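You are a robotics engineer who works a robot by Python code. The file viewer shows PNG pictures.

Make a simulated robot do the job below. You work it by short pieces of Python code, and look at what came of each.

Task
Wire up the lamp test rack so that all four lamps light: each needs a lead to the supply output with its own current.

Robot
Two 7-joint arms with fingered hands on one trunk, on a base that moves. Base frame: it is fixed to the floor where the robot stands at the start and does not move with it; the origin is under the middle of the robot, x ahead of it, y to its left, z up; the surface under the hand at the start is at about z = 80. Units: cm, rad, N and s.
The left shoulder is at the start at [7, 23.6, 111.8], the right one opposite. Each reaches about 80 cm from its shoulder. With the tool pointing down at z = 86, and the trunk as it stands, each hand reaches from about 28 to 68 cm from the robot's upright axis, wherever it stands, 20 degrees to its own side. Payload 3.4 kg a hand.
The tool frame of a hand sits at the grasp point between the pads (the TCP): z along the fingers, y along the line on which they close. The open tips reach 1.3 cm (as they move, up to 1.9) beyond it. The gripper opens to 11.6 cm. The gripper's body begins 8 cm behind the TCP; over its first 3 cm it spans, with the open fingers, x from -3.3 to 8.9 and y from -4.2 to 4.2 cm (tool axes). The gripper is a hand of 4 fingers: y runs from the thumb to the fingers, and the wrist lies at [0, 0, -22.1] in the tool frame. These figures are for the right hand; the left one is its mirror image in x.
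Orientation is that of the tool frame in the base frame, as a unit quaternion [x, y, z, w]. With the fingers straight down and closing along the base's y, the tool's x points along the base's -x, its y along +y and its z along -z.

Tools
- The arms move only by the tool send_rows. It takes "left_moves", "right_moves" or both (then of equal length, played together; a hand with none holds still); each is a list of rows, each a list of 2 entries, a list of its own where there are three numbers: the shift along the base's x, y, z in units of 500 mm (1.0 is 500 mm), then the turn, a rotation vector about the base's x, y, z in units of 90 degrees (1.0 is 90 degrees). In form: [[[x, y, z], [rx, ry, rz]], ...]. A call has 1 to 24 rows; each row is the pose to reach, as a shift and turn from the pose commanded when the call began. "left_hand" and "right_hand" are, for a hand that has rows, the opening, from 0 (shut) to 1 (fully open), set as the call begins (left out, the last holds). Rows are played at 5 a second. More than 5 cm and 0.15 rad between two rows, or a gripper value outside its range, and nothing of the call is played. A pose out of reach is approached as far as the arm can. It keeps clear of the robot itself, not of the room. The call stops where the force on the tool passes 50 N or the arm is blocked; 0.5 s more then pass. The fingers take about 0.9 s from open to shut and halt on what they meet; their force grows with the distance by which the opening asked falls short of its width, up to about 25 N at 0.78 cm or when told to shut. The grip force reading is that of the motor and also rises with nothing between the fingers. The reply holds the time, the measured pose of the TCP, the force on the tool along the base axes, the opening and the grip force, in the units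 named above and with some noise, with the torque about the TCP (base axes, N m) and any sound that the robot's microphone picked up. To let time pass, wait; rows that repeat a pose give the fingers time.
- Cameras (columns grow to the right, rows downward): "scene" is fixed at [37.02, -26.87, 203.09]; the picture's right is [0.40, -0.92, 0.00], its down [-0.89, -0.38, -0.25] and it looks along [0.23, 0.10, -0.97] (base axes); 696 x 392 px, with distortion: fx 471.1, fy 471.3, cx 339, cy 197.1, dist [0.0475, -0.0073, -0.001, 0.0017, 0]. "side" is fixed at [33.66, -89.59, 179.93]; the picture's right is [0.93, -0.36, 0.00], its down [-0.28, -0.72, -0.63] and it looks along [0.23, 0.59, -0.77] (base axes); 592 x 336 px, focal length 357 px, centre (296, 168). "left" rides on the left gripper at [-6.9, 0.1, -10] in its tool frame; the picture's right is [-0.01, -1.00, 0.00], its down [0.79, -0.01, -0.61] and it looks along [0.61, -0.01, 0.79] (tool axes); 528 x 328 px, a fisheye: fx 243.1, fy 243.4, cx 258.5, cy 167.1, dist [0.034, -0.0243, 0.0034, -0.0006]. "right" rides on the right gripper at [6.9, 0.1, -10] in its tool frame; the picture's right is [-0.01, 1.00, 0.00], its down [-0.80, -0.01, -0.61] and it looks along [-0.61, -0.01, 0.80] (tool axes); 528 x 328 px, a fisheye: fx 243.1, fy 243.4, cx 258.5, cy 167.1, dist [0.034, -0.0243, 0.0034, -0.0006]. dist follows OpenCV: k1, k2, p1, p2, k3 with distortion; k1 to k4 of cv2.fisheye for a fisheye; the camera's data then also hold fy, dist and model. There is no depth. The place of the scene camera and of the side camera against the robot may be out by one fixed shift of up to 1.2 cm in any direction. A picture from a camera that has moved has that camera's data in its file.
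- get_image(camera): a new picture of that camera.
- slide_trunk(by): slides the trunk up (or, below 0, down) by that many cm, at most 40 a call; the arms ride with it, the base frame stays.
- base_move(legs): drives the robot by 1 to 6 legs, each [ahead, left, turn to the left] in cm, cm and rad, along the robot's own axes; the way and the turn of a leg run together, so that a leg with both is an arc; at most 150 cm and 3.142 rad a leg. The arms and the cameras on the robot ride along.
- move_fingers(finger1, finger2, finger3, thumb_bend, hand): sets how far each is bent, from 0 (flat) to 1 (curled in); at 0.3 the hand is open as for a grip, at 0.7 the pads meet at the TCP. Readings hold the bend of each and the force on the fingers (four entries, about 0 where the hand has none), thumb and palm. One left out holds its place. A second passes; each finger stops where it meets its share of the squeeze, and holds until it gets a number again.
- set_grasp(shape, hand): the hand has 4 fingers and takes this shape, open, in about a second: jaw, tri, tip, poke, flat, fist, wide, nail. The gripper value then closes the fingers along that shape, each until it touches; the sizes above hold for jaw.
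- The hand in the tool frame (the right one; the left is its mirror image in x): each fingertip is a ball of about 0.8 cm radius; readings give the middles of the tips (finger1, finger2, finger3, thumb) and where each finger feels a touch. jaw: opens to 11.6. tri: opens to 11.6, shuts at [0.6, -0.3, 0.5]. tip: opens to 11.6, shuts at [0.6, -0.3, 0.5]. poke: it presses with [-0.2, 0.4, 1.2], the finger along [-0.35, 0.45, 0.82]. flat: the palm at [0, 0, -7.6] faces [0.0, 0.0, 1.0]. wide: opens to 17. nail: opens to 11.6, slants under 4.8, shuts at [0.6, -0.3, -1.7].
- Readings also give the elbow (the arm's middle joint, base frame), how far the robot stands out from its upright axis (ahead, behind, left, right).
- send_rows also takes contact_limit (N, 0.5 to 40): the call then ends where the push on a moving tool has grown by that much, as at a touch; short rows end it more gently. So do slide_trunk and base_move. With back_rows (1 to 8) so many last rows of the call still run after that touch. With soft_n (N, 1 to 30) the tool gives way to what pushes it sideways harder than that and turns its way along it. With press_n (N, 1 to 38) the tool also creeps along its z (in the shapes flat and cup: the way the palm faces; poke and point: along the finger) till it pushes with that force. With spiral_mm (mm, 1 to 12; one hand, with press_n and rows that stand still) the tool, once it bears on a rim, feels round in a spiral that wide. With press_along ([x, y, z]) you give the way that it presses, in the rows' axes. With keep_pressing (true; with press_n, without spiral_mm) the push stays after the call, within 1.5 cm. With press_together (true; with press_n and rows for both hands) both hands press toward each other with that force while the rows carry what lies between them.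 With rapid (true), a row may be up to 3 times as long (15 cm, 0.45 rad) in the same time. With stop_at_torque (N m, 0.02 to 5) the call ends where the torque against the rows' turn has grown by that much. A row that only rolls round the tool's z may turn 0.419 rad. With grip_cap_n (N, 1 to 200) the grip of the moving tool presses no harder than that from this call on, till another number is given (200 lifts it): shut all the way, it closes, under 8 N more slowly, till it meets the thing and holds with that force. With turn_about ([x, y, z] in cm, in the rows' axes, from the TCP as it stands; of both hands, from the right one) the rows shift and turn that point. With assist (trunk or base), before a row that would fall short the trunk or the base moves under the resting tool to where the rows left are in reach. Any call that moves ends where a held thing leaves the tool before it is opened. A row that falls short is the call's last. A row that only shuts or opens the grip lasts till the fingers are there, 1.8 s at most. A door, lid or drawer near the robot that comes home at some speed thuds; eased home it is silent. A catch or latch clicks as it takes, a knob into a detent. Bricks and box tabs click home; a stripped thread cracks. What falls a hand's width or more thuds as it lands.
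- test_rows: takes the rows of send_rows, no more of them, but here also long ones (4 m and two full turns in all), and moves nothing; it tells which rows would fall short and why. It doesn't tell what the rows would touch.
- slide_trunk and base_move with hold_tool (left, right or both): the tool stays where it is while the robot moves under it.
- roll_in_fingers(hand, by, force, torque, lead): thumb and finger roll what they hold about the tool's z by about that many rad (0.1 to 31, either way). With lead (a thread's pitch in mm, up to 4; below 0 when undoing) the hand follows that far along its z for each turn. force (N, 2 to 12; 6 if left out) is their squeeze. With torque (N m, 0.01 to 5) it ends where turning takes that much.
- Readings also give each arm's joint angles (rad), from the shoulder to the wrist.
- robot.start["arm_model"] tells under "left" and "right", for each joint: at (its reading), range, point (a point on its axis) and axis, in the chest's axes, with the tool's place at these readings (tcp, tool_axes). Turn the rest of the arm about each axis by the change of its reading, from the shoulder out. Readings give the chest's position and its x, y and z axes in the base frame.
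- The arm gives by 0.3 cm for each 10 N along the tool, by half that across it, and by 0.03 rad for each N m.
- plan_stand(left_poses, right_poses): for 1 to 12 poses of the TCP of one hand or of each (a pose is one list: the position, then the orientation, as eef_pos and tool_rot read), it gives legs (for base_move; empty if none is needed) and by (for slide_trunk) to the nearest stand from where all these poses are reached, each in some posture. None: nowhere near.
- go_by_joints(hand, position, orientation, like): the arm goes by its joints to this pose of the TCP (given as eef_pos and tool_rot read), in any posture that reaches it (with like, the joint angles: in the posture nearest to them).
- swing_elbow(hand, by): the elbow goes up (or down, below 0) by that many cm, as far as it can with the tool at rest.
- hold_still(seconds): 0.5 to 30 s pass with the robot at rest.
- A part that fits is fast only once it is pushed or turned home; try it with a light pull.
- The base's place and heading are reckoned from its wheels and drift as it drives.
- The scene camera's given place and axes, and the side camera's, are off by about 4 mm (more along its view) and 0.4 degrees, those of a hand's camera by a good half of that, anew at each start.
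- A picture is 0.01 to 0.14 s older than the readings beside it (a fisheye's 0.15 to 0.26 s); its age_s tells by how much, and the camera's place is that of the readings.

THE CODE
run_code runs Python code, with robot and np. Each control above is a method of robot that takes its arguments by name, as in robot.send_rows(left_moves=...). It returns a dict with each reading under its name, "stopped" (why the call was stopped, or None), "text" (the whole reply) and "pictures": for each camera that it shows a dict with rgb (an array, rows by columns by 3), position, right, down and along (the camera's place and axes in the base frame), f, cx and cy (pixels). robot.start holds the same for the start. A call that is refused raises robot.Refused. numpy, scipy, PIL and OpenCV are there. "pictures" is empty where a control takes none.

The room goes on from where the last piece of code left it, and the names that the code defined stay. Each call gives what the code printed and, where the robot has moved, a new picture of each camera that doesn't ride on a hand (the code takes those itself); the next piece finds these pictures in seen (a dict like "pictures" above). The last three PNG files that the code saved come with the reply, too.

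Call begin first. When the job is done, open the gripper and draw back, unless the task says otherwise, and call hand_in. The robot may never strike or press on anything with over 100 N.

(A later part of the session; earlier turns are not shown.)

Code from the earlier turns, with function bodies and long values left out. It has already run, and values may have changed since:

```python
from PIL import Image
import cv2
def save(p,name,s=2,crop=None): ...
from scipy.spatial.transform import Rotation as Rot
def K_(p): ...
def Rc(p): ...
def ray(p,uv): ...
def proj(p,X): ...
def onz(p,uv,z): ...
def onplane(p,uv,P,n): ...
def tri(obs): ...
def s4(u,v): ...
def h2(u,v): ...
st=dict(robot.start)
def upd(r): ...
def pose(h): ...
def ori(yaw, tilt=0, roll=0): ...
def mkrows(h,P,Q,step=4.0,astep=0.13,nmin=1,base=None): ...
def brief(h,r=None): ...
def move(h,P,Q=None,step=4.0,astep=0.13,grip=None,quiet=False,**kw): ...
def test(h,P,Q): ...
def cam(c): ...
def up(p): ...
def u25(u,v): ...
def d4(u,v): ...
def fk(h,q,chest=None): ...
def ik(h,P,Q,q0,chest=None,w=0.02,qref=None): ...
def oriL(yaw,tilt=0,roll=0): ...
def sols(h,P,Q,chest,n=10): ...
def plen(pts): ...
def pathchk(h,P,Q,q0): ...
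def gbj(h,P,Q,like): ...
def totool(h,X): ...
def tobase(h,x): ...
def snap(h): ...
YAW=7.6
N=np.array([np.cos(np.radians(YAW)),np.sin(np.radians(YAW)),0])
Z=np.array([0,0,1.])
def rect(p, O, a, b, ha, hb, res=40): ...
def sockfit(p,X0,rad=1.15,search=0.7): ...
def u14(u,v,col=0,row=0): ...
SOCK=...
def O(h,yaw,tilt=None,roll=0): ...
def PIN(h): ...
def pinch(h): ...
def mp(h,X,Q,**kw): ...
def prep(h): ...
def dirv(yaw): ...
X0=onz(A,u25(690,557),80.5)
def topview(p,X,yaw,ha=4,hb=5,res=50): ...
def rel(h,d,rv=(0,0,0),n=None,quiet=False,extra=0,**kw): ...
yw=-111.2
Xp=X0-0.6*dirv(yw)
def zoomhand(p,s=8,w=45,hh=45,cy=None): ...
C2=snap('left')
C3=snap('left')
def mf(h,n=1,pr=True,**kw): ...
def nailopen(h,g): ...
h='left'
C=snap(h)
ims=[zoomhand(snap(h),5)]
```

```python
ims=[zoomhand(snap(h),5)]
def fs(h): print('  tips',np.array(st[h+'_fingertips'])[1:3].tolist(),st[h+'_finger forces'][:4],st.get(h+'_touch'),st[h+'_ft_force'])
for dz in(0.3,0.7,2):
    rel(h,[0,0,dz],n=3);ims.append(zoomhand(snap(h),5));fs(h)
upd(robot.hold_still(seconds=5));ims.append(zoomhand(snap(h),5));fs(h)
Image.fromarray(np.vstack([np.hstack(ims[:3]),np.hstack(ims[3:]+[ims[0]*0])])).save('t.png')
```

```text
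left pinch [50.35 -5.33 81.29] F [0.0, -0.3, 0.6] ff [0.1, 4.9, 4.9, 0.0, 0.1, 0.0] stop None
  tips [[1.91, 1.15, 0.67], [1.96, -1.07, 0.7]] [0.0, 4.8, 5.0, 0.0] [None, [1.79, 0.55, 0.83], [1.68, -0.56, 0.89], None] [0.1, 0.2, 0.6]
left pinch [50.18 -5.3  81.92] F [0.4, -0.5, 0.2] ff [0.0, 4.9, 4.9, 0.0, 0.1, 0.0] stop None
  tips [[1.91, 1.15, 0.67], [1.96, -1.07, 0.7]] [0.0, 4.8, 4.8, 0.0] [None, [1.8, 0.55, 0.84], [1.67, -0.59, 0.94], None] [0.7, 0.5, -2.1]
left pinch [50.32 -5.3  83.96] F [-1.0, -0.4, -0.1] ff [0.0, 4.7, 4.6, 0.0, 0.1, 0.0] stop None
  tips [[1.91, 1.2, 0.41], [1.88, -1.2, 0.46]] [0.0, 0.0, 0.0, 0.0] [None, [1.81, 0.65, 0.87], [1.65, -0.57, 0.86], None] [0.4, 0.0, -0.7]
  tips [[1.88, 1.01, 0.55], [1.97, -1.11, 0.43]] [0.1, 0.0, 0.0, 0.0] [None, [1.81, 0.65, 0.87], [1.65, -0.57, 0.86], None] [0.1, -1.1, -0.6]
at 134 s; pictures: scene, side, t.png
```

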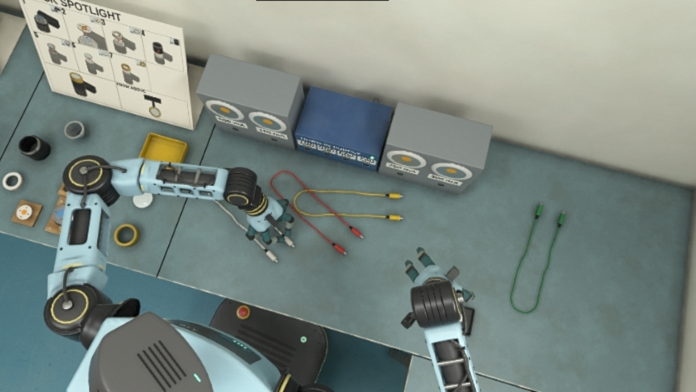

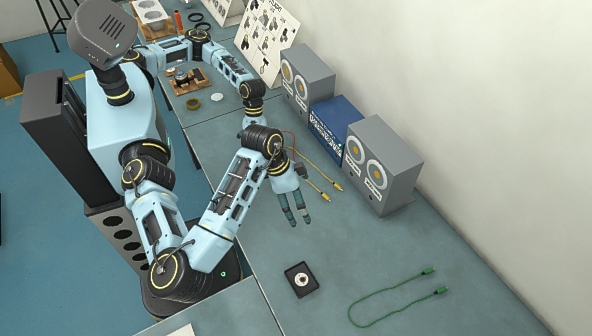

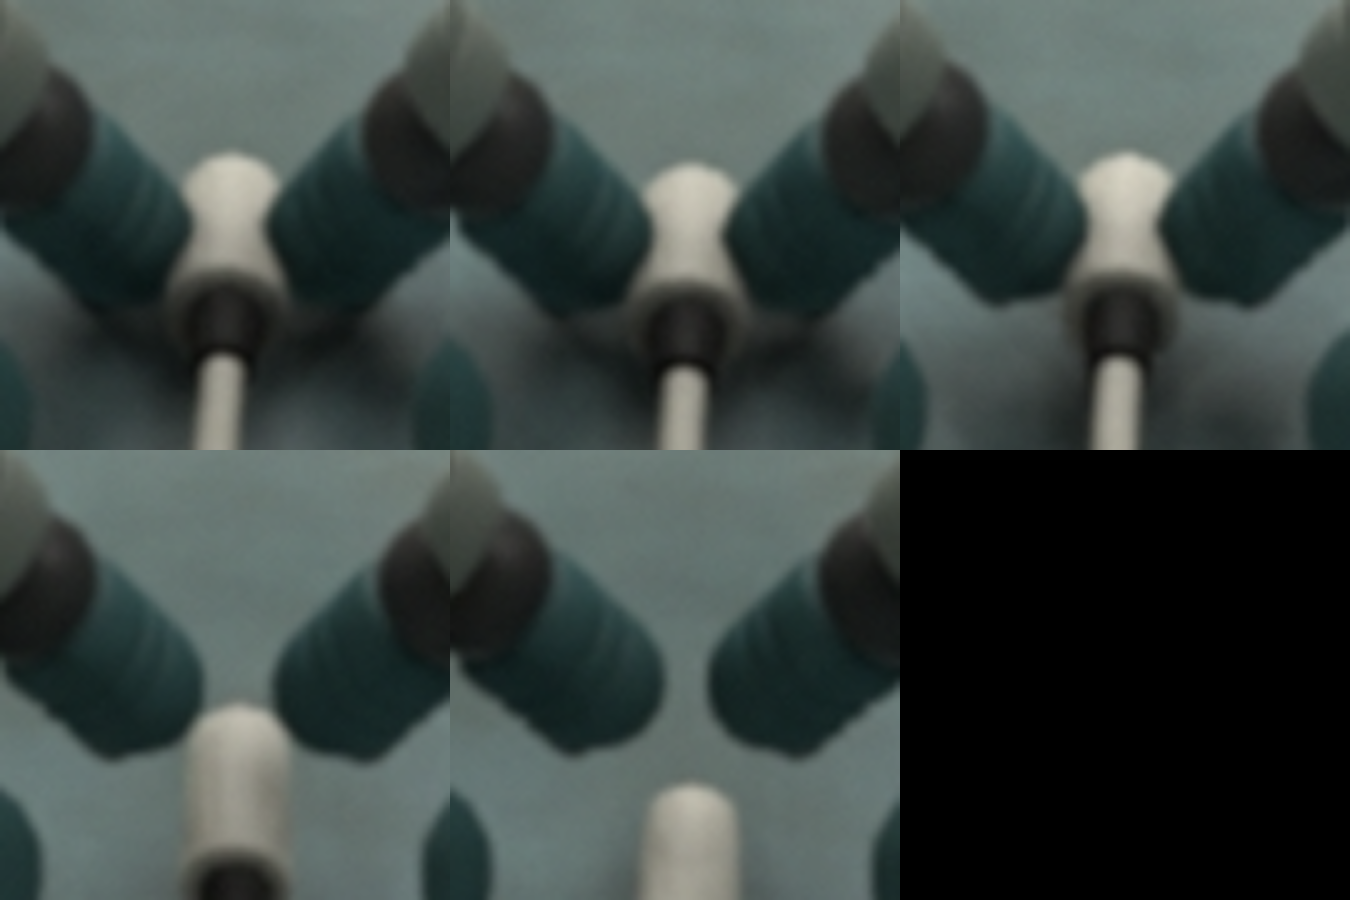

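```python
rel('left',[0,0,8])
move('left',[45,12,98],O('left',-90))
nailopen('right',0.12)
for t in (0,5,10,15,20):
    move('right',[58,-35,103],ori(0,t),quiet=True);upd(robot.hold_still(seconds=0.5))
    print(t,st['right_eef_pos'],st['stands out'],'ahead of TCP',st['stands out'][0]+st['robot x, y, heading'][0]-st['right_eef_pos'][0],'ahead of pinch',st['stands out'][0]+st['robot x, y, heading'][0]-tobase('right',[-1.9,0,-1.5])[0])
```

```text
left pinch [49.96 -5.35 92.05] F [0.6, -0.1, 0.1] ff [0.1, 0.0, 0.0, 0.1, 0.0, 0.0] stop None
left p [45.14 12.03 98.05] z [-0.   -0.41 -0.91] y [-1.  0.  0.] F [-0.7, -0.2, 0.6] w 2.94 ff 0.0 stop None t 136.8
[[1.9, 1.51, -1.77], [-1.92, 1.53, -1.79], [-1.87, -1.5, -1.81], [1.91, -1.41, -1.77]] [0.71, 0.71, 0.71, 0.48]
0 [58.0, -34.99, 102.74] [51.0, 26.3, 56.4, 53.1] ahead of TCP 5.060000000000002 ahead of pinch 3.160003799996204
5 [57.83, -34.94, 103.15] [49.5, 26.3, 56.4, 53.9] ahead of TCP 3.730000000000004 ahead of pinch 1.9692306753791797
10 [58.05, -35.05, 103.0] [48.7, 26.3, 56.4, 54.6] ahead of TCP 2.710000000000008 ahead of pinch 1.095241440035231
15 [57.98, -34.93, 103.04] [48.5, 26.3, 56.4, 55.2] ahead of TCP 2.5800000000000054 ahead of pinch 1.1306689045071536
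20 [58.17, -35.13, 103.07] [48.4, 26.3, 56.4, 55.9] ahead of TCP 2.289999999999999 ahead of pinch 1.0189102268740697
at 149 s; pictures: scene, side
```

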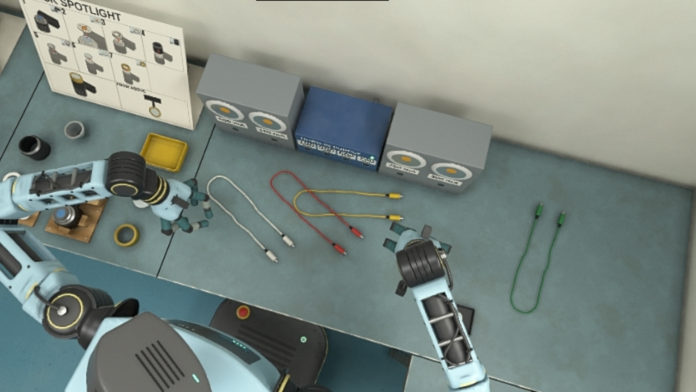

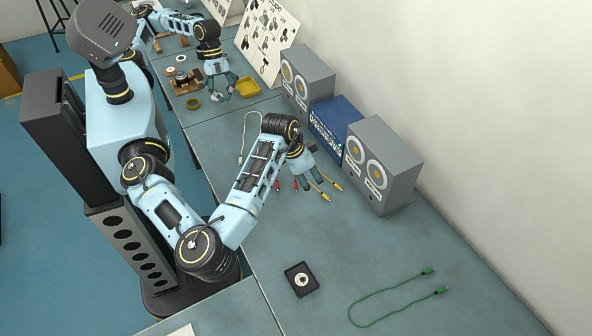

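```python
move('right',[52,-42,105],ori(-20,20),quiet=True)
h='left'
nailopen(h,0.21)
PZ=-1.75
def PIN(h): return np.array([1.9 if h=='left' else -1.9,0,PZ])
mp(h,X0+[0,0,3.5],O(h,yw,0));C=snap(h)
Image.fromarray(topview(C,X0+[0,0,0.1],yw,3,5,70)).save('t0.png');save(up(C),'l.png',2)
```

```text
[[-1.88, 2.07, -1.86], [1.78, 1.98, -1.77], [1.91, -2.08, -1.74], [-1.9, -1.95, -1.78]] [0.66, 0.66, 0.66, 0.48]
left p [50.75 -4.14 82.16] z [ 0.    0.01 -1.  ] y [-0.93  0.36 -0.  ] F [0.2, -0.1, 0.3] w 2.55 ff 0.1 stop None t 155.2
at 156 s; pictures: scene, side, t0.png, l.png
```

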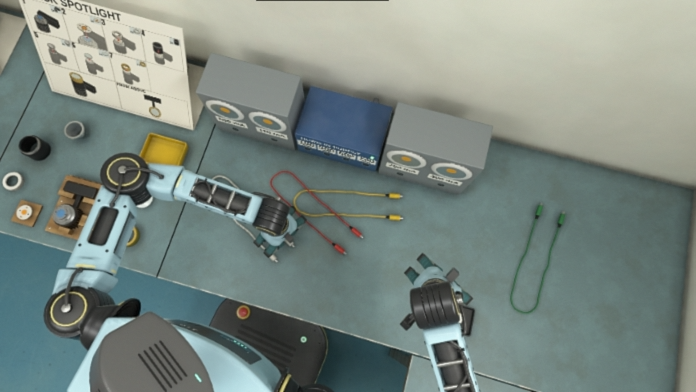

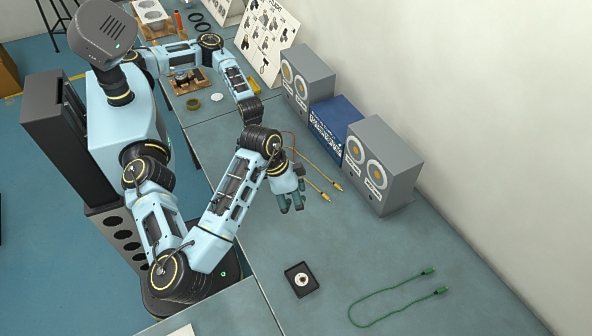

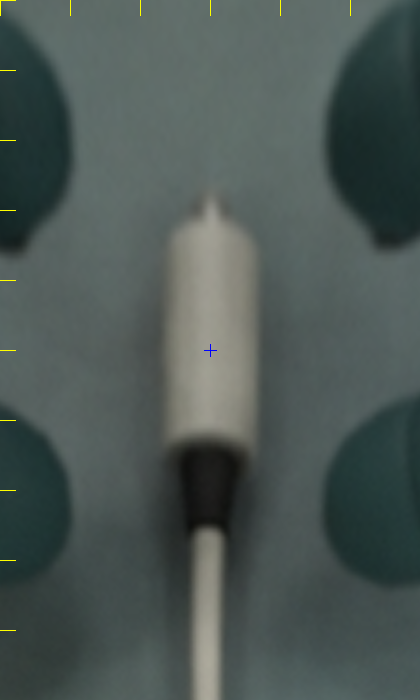

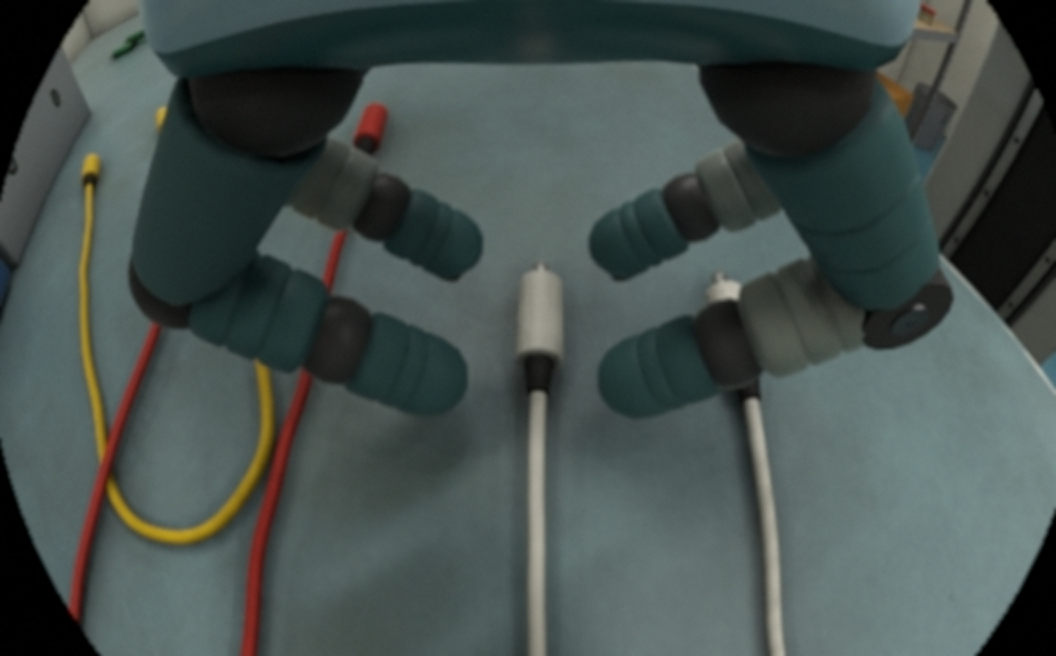

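```python
Xp=X0-0.45*dirv(yw)
mp(h,[Xp[0],Xp[1],81.5],O(h,yw,0))
r=rel(h,[0,0,-1.0],n=10,contact_limit=2.0);fs(h)
ims=[zoomhand(snap(h),5)]
still=[[[0,0,0],[0,0,0]]]
r=upd(robot.send_rows(left_moves=still*3,press_n=3));fs(h);print(pinch(h))
r=upd(robot.send_rows(left_moves=still*6,press_n=3,left_hand=0.0,grip_cap_n=5));print(r['stopped'],st['left_grip_width'],st['left_finger_force'],st['left_fingertips']);fs(h);print(pinch(h))
ims.append(zoomhand(snap(h),5));fs(h)
rel(h,[0,0,0.8],n=1);ims.append(zoomhand(snap(h),5));fs(h)
rel(h,[0,0,0.8],n=1);ims.append(zoomhand(snap(h),5));fs(h)
upd(robot.hold_still(seconds=5));ims.append(zoomhand(snap(h),5));fs(h)
upd(robot.hold_still(seconds=10));ims.append(zoomhand(snap(h),5));fs(h)
Image.fromarray(np.vstack([np.hstack(ims[:3]),np.hstack(ims[3:])])).save('t.png');save(up(cam(h)),'l.png',2)
```

```text
left p [50.97 -3.63 79.72] z [-0. -0. -1.] y [-0.93  0.36  0.  ] F [-0.4, -1.1, 0.3] w 2.55 ff 0.1 stop None t 156.5
left pinch [50.17 -5.57 80.94] F [1.1, -0.8, 0.7] ff [0.0, 0.0, 0.0, 0.0, 0.9, 0.1] stop stopped in row 9 (left hand): the force on the tool changed by as much as was asked; the commanded pose now lies on the row's line, as far along as the tool got
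  tips [[1.78, 1.98, -1.77], [1.87, -1.95, -1.73]] [0.0, 0.0, 0.0, 0.0] [None, None, None, [-2.06, -1.84, -0.84]] [1.1, -0.8, 0.7]
  tips [[1.78, 1.98, -1.77], [1.81, -1.98, -1.68]] [0.0, 0.0, 0.9, 0.0] [None, None, [1.76, -1.81, -0.82], [-2.04, -1.75, -0.84]] [-0.3, 0.3, 2.5]
[50.18 -5.59 80.91]
None 0.07 5.0 [[-1.86, 0.85, -1.71], [1.95, 1.2, -1.83], [1.96, -1.24, -1.85], [-1.87, -0.61, -1.72]]
  tips [[1.95, 1.2, -1.83], [1.96, -1.24, -1.85]] [0.0, 3.7, 3.5, 0.0] [None, [1.84, 0.7, -1.59], [1.88, -0.63, -1.62], None] [-0.9, 0.1, 2.3]
[50.33 -5.48 80.97]
  tips [[1.95, 1.2, -1.83], [1.96, -1.24, -1.85]] [0.0, 4.2, 4.0, 0.0] [None, [1.83, 0.7, -1.64], [1.8, -0.57, -1.61], None] [-0.6, -0.7, 2.6]
left pinch [50.11 -5.58 81.62] F [0.1, 1.3, -0.4] ff [0.0, 3.7, 3.6, 0.1, 0.0, 0.0] stop None
  tips [[1.95, 1.2, -1.83], [1.96, -1.24, -1.85]] [0.0, 3.7, 3.4, 0.0] [None, [1.89, 0.73, -1.65], [1.89, -0.53, -1.59], None] [0.8, 0.0, -0.3]
left pinch [50.33 -5.61 82.36] F [0.4, 1.0, 0.3] ff [0.0, 3.6, 3.5, 0.1, 0.1, 0.0] stop None
  tips [[1.95, 1.2, -1.83], [1.96, -1.24, -1.85]] [0.0, 3.7, 3.6, 0.1] [None, [1.78, 0.73, -1.55], [1.91, -0.55, -1.61], None] [0.7, 0.4, -0.6]
  tips [[1.95, 1.2, -1.83], [1.96, -1.24, -1.85]] [0.0, 3.6, 3.5, 0.1] [None, [1.79, 0.7, -1.62], [1.83, -0.65, -1.64], None] [0.6, -0.7, -0.3]
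  tips [[1.95, 1.2, -1.83], [1.96, -1.24, -1.85]] [0.1, 3.7, 3.3, 0.1] [None, [1.85, 0.62, -1.55], [1.85, -0.63, -1.62], None] [0.1, 0.4, -0.8]
at 181 s; pictures: scene, side, t.png, l.png
```

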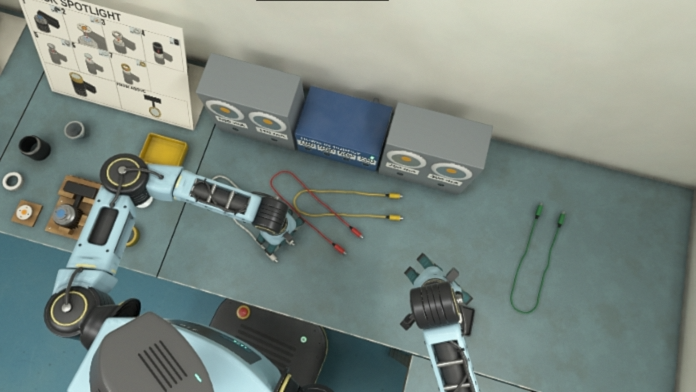

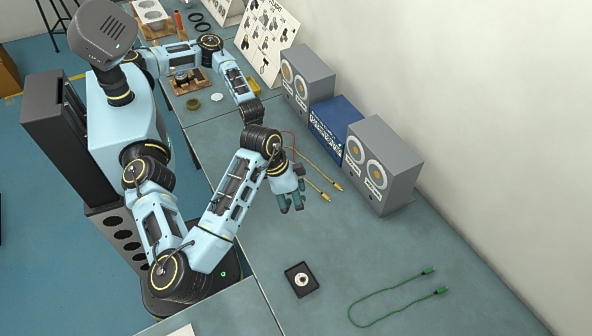

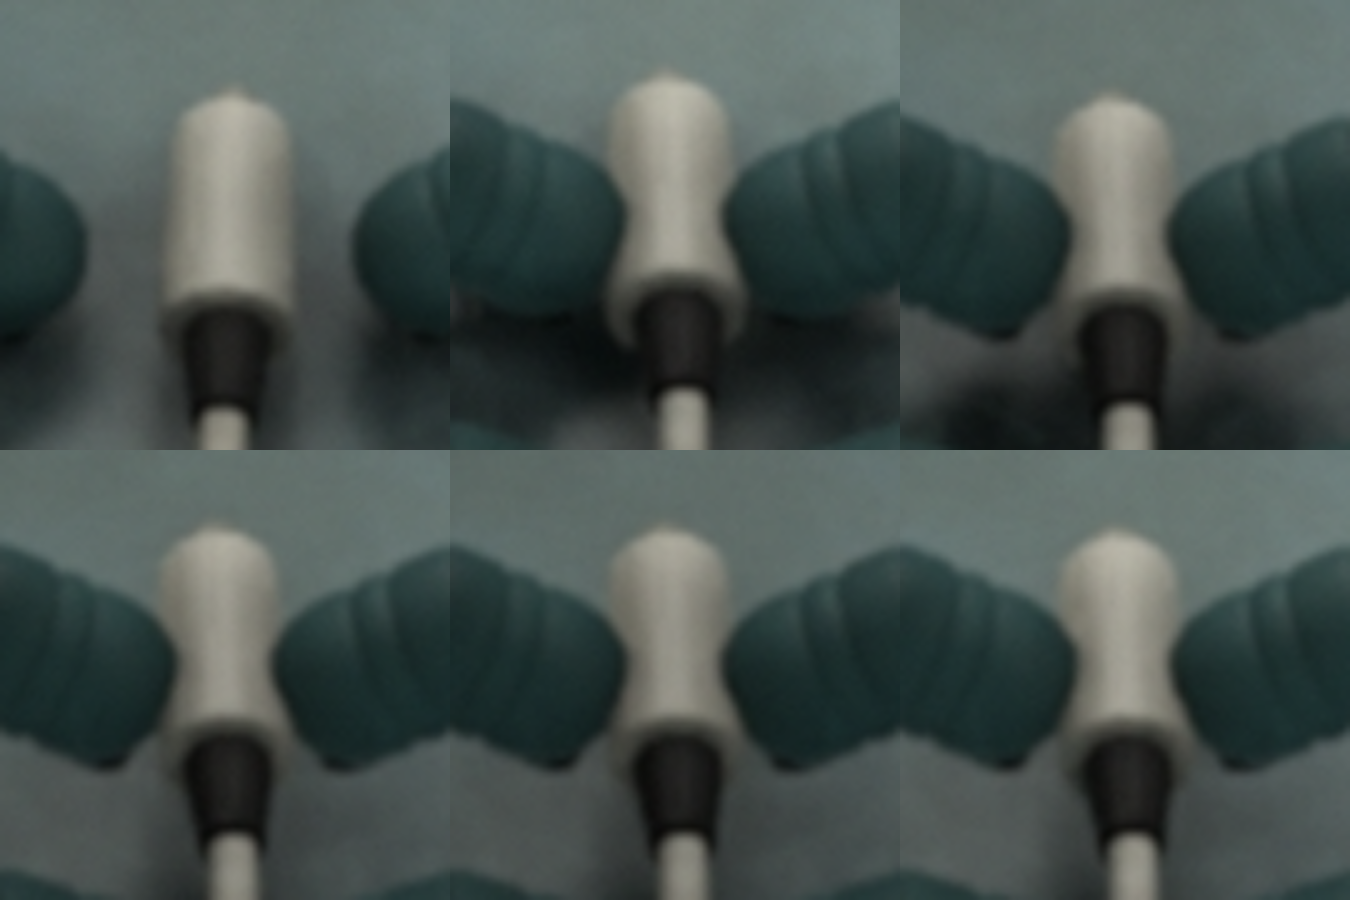

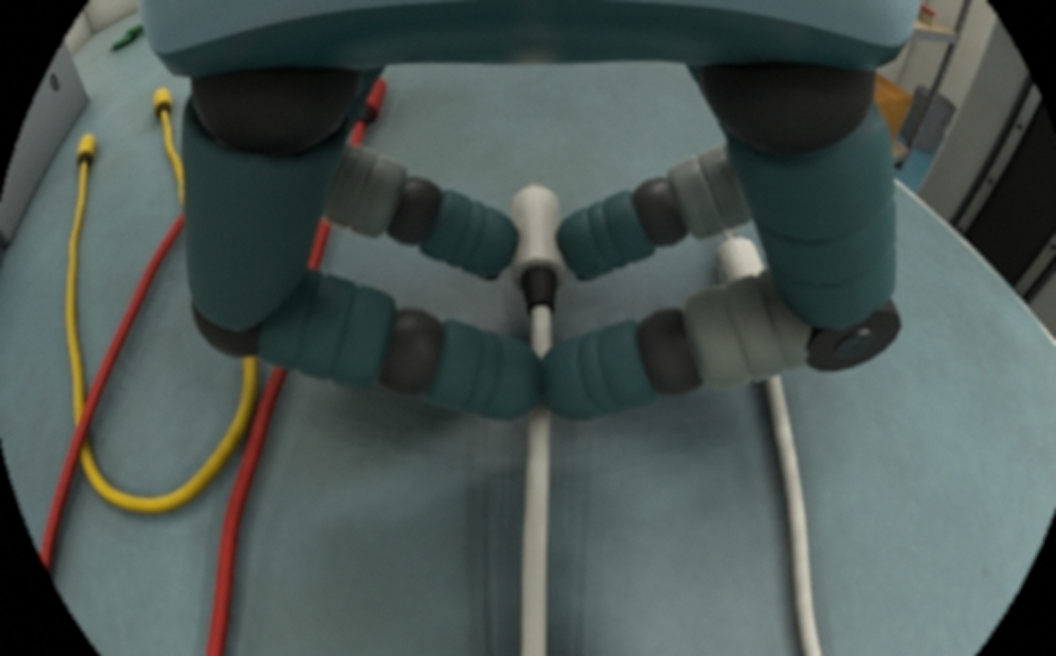

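```python
ims=[zoomhand(snap(h),5)]
rel(h,[0,0,-0.9],n=2)
for cap in(8,12):
    r=upd(robot.send_rows(left_moves=still*6,left_hand=0.0,grip_cap_n=cap));print(r['stopped'],st['left_grip_width'],st['left_finger_force']);fs(h)
    upd(robot.hold_still(seconds=2));ims.append(zoomhand(snap(h),5));fs(h)
Image.fromarray(np.hstack(ims)).save('t.png')
```

```text
left pinch [50.43 -5.53 81.54] F [0.3, -0.4, 0.1] ff [0.0, 3.6, 3.2, 0.0, 0.1, 0.1] stop None
None 0.01 8.1
  tips [[1.95, 1.2, -1.83], [1.95, -1.1, -1.76]] [0.1, 5.7, 5.2, 0.0] [None, [1.77, 0.63, -1.59], [1.94, -0.58, -1.57], None] [-0.6, 0.2, -0.6]
  tips [[1.95, 1.2, -1.83], [1.95, -1.1, -1.76]] [0.0, 5.6, 5.2, 0.0] [None, [1.83, 0.58, -1.62], [1.89, -0.65, -1.62], None] [0.2, 0.6, 0.4]
None 0.01 12.4
  tips [[1.97, 1.1, -1.94], [1.95, -1.1, -1.76]] [0.1, 9.0, 8.6, 0.0] [None, [1.82, 0.64, -1.66], [1.88, -0.59, -1.73], None] [0.0, -0.3, 0.1]
  tips [[1.97, 1.1, -1.94], [1.95, -1.1, -1.76]] [0.0, 9.0, 8.6, 0.0] [None, [1.74, 0.54, -1.76], [1.89, -0.63, -1.72], None] [-0.7, -0.1, -0.7]
at 190 s; pictures: scene, side, t.png
```

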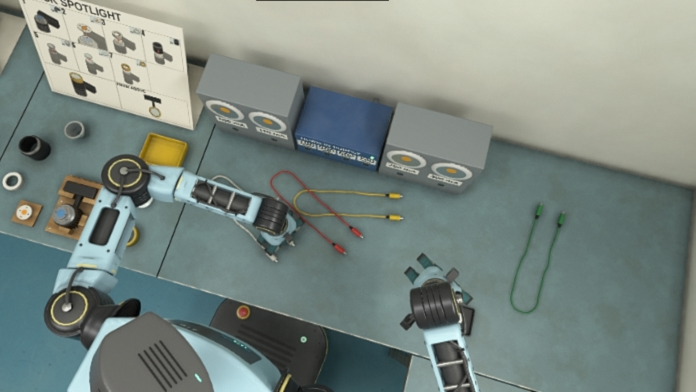

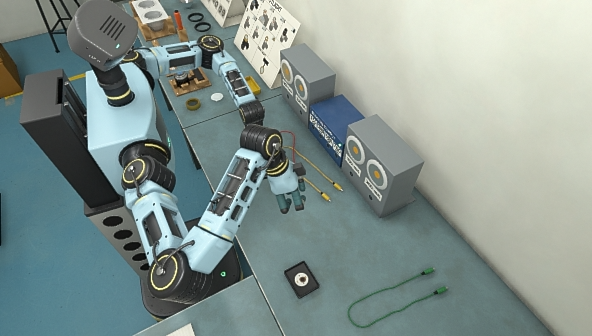

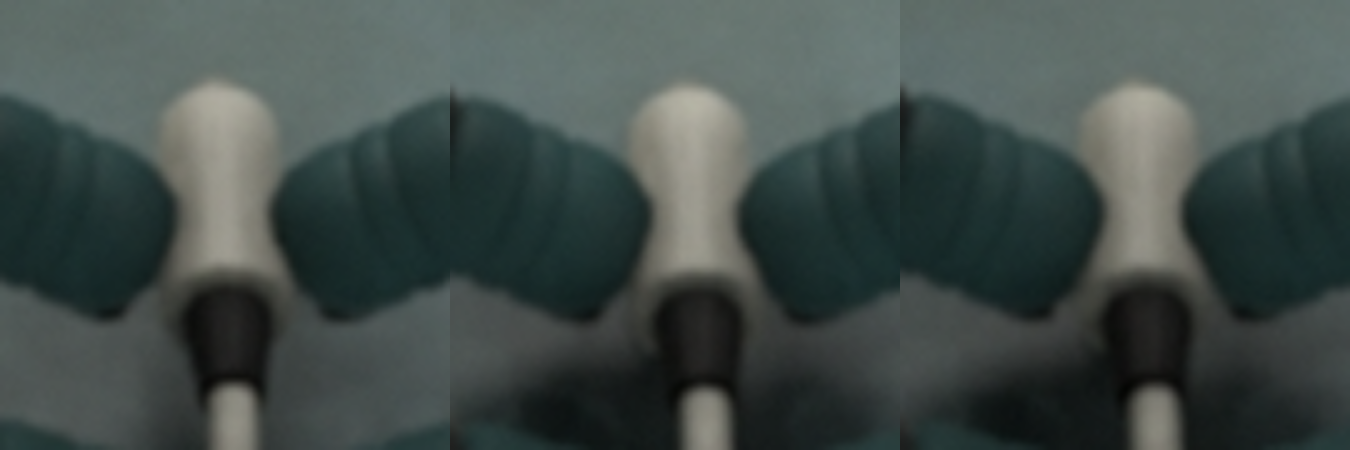

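```python
rel(h,[0,0,4],n=5);fs(h)
def carry(h,X,Q,step=2.0,astep=0.08,**kw):
    # path about the pinch point
    for it in range(6):
        p0,q0=pose(h);x0=pinch(h);d=np.array(X,float)-x0;rv=(Q*q0.inv()).as_rotvec()
        n=max(1,int(np.ceil(np.linalg.norm(d)/step)),int(np.ceil(np.linalg.norm(rv)/astep)))
        rows=[]
        for i in range(1,min(n,24)+1):
            qi=Rot.from_rotvec(rv*i/n)*q0;pi=x0+d*i/n-qi.apply(PIN(h))
            rows.append([list((pi-p0)/50),list(rv*i/n/(np.pi/2))])
        r=upd(robot.send_rows(**{h+'_moves':rows},**kw))
        if n<=24 or r['stopped']: break
    print(h,'pinch',pinch(h),'F',st[h+'_ft_force'],'ff',st[h+'_finger forces'][:4],'stop',r['stopped']);return r
carry(h,SOCK['L150']-11*N+[0,0,1],O(h,YAW,0));fs(h)
C=snap(h);save(up(C),'l.png',2);Image.fromarray(np.hstack([ims[-1],zoomhand(C,5)])).save('t.png')
print(st['left_joint angles'])
test('right',[62,-10,86],O('right',YAW+75,30))
```

```text
left pinch [50.16 -5.38 85.54] F [0.5, 0.3, 0.7] ff [0.0, 9.0, 8.5, 0.0, 0.0, 0.1] stop None
  tips [[1.97, 1.1, -1.94], [1.95, -1.1, -1.76]] [0.0, 9.0, 8.5, 0.0] [None, [1.72, 0.56, -1.68], [1.9, -0.69, -1.61], None] [0.5, 0.3, 0.7]
left pinch [61.7   7.   85.46] F [-0.1, -0.3, 0.2] ff [0.0, 8.7, 8.2, 0.0] stop None
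  tips [[1.97, 1.1, -1.94], [1.95, -1.1, -1.76]] [0.0, 8.7, 8.2, 0.0] [None, [1.79, 0.61, -1.76], [1.89, -0.62, -1.8], None] [-0.1, -0.3, 0.2]
[1.438, 0.607, -1.588, 1.681, 1.447, -1.494, -0.361]
every row is in reach
right fingertips at the last pose, as now bent (base frame): [[60.2, -12.2, 86.6], [60.6, -8.9, 88.5], [63.5, -9.3, 88.5], [63.0, -12.5, 86.6]]
at 200 s; pictures: scene, side, l.png, t.png
```

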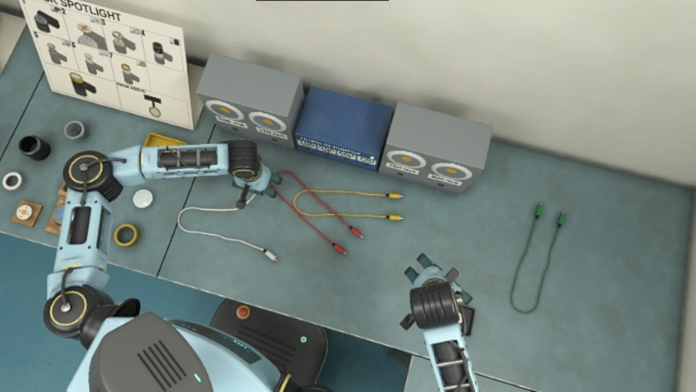

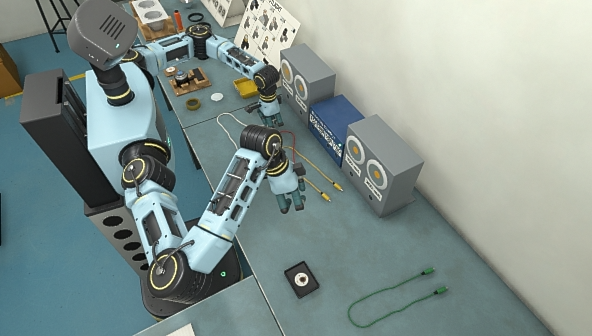

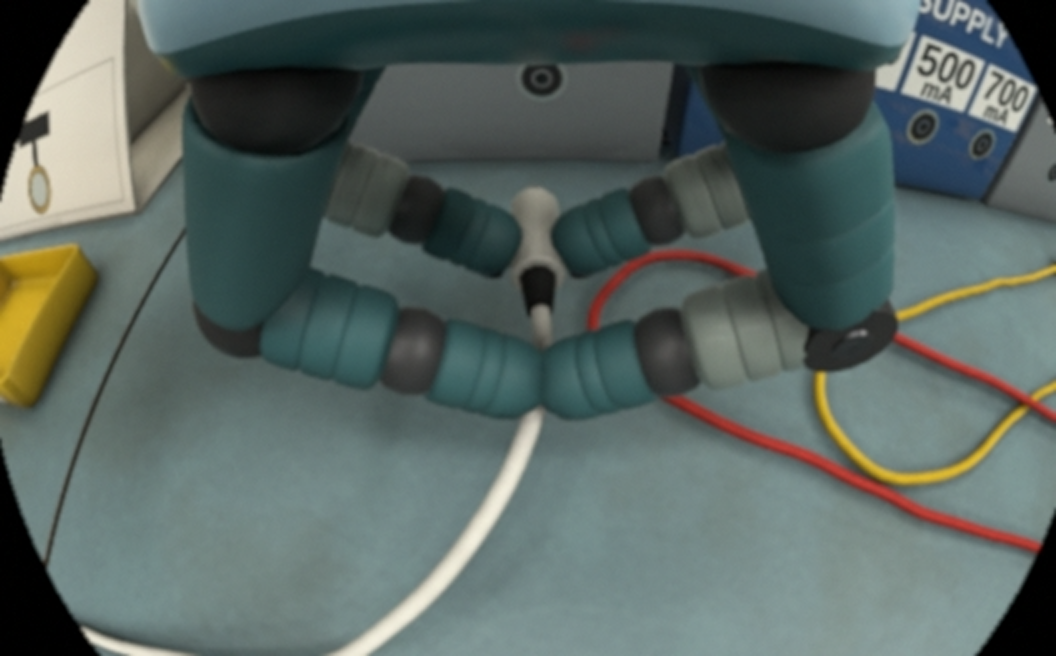

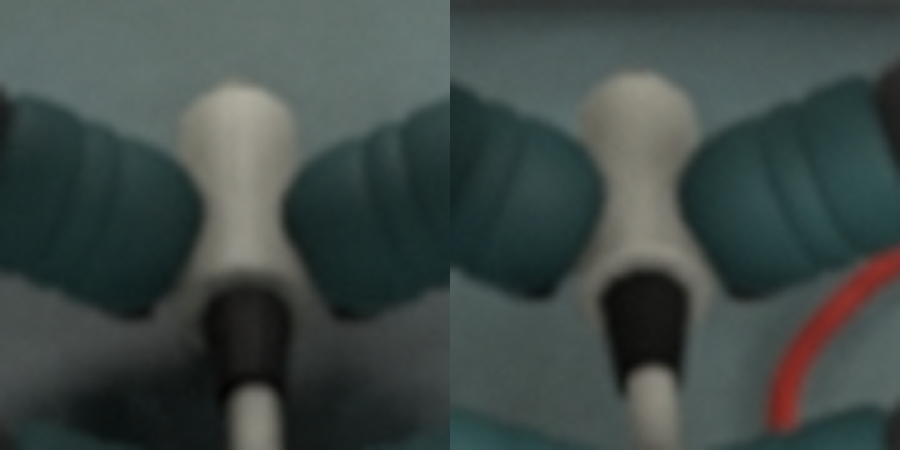

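```python
upd(robot.set_grasp(shape='jaw',hand='right'))
move('right',[58,-22,97],O('right',YAW+85,30),quiet=True)
move('right',[62,-7,86],O('right',YAW+88,30));print(st['right_joint angles'],st['right_elbow'])
Ob=snap('right');save(up(Ob),'r.png',2.5)
def sideview(p,X,ha=6,hb=4,res=60,yaw=YAW):
    d=dirv(yaw);sgn=1 if (p['position']-X)@np.array([-d[1],d[0],0])<0 else -1
    im=rect(p,X,sgn*d,-Z,ha,hb,res)
    for k in range(-int(hb),int(hb)+1):
        y=int((hb+k)*res);cv2.line(im,(0,y),(15,y),(255,255,0),1)
    for k in range(-int(ha),int(ha)+1):
        x=int((ha+k)*res);cv2.line(im,(x,0),(x,15),(255,255,0),1)
    cv2.drawMarker(im,(int(ha*res),int(hb*res)),(0,0,255),cv2.MARKER_CROSS,12,1)
    return im
Image.fromarray(sideview(Ob,pinch('left'),6,4,90)).save('t.png')
```

```text
right p [61.86 -6.89 86.09] z [-0.06  0.49 -0.87] y [-0.99 -0.1   0.01] F [-0.6, 0.0, 0.3] w 11.59 ff 0.1 stop None t 209.1
[1.504, 0.571, -1.689, 1.525, 1.908, -1.04, -2.41] [43.41, -40.89, 110.14]
at 210 s; pictures: scene, side, r.png, t.png
```

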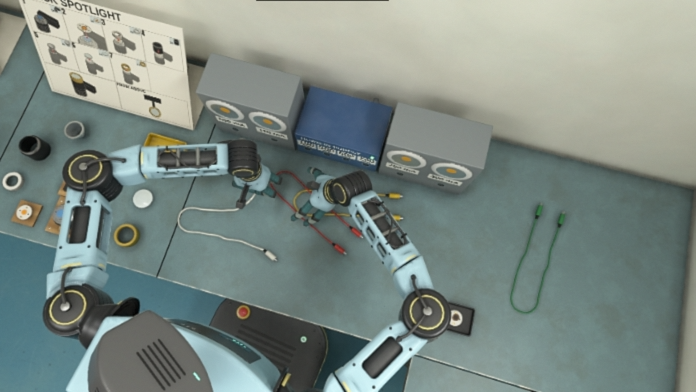

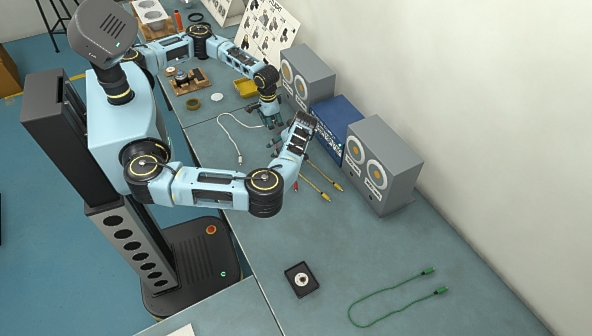

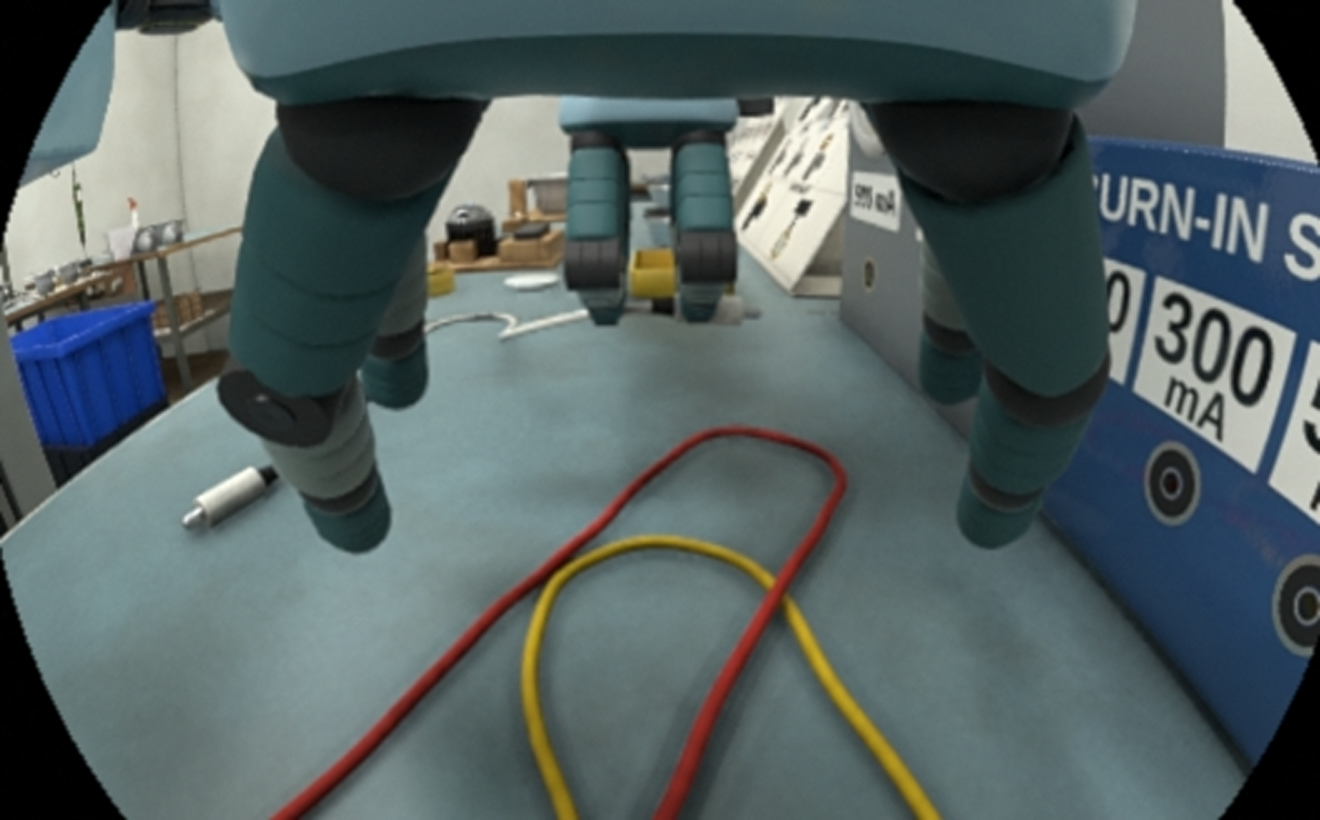

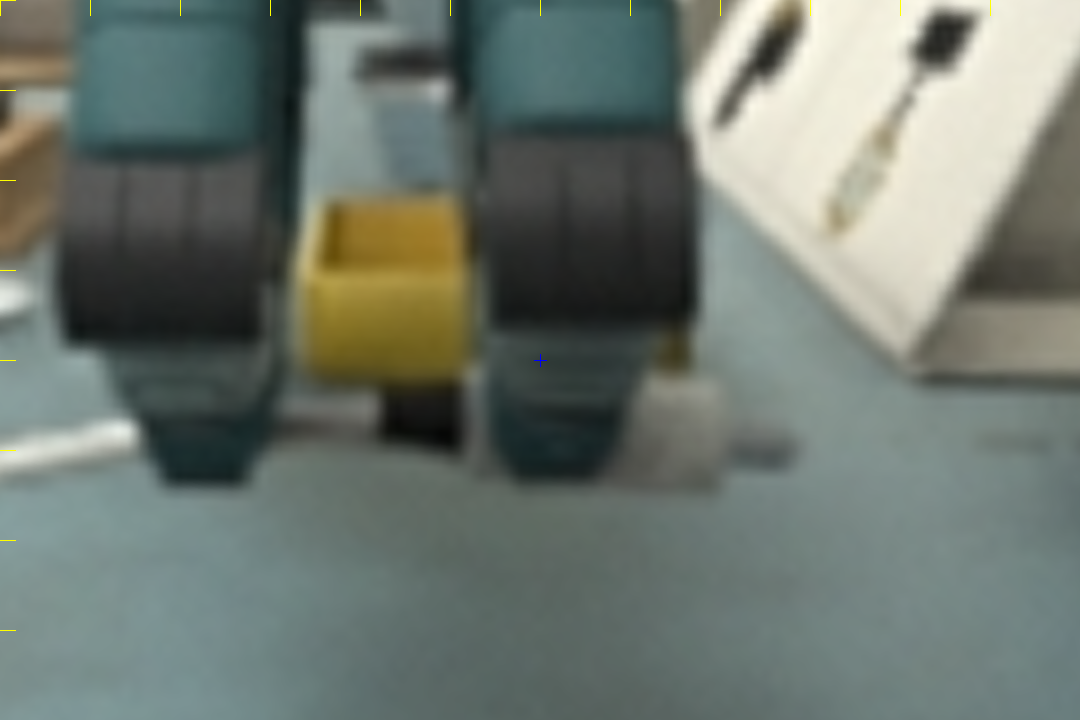

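```python
carry('left',SOCK['L150']-6*N+[0,0,0.4],O('left',YAW,8))
move('right',[66,-6,86.5],O('right',YAW+84,45));print(st['right_joint angles'],st['right_elbow'])
Ob=snap('right');save(up(Ob),'r.png',2.5)
Image.fromarray(sideview(Ob,pinch('left')+[0,0,5]+2*N,7,9,55)).save('t.png')
C=snap('left');save(up(C),'l.png',2)
```

```text
left pinch [66.7   7.55 84.96] F [0.1, 0.1, 0.3] ff [0.0, 3.4, 3.3, 0.1] stop None
right p [66.06 -6.16 86.2 ] z [-0.02  0.7  -0.71] y [-1.   -0.03  0.  ] F [0.8, 0.4, 0.0] w 11.59 ff 0.1 stop None t 211.8
[1.34, 0.572, -1.536, 1.349, 2.068, -0.963, -2.641] [42.92, -41.08, 106.94]
at 213 s; pictures: scene, side, r.png, t.png, l.png
```

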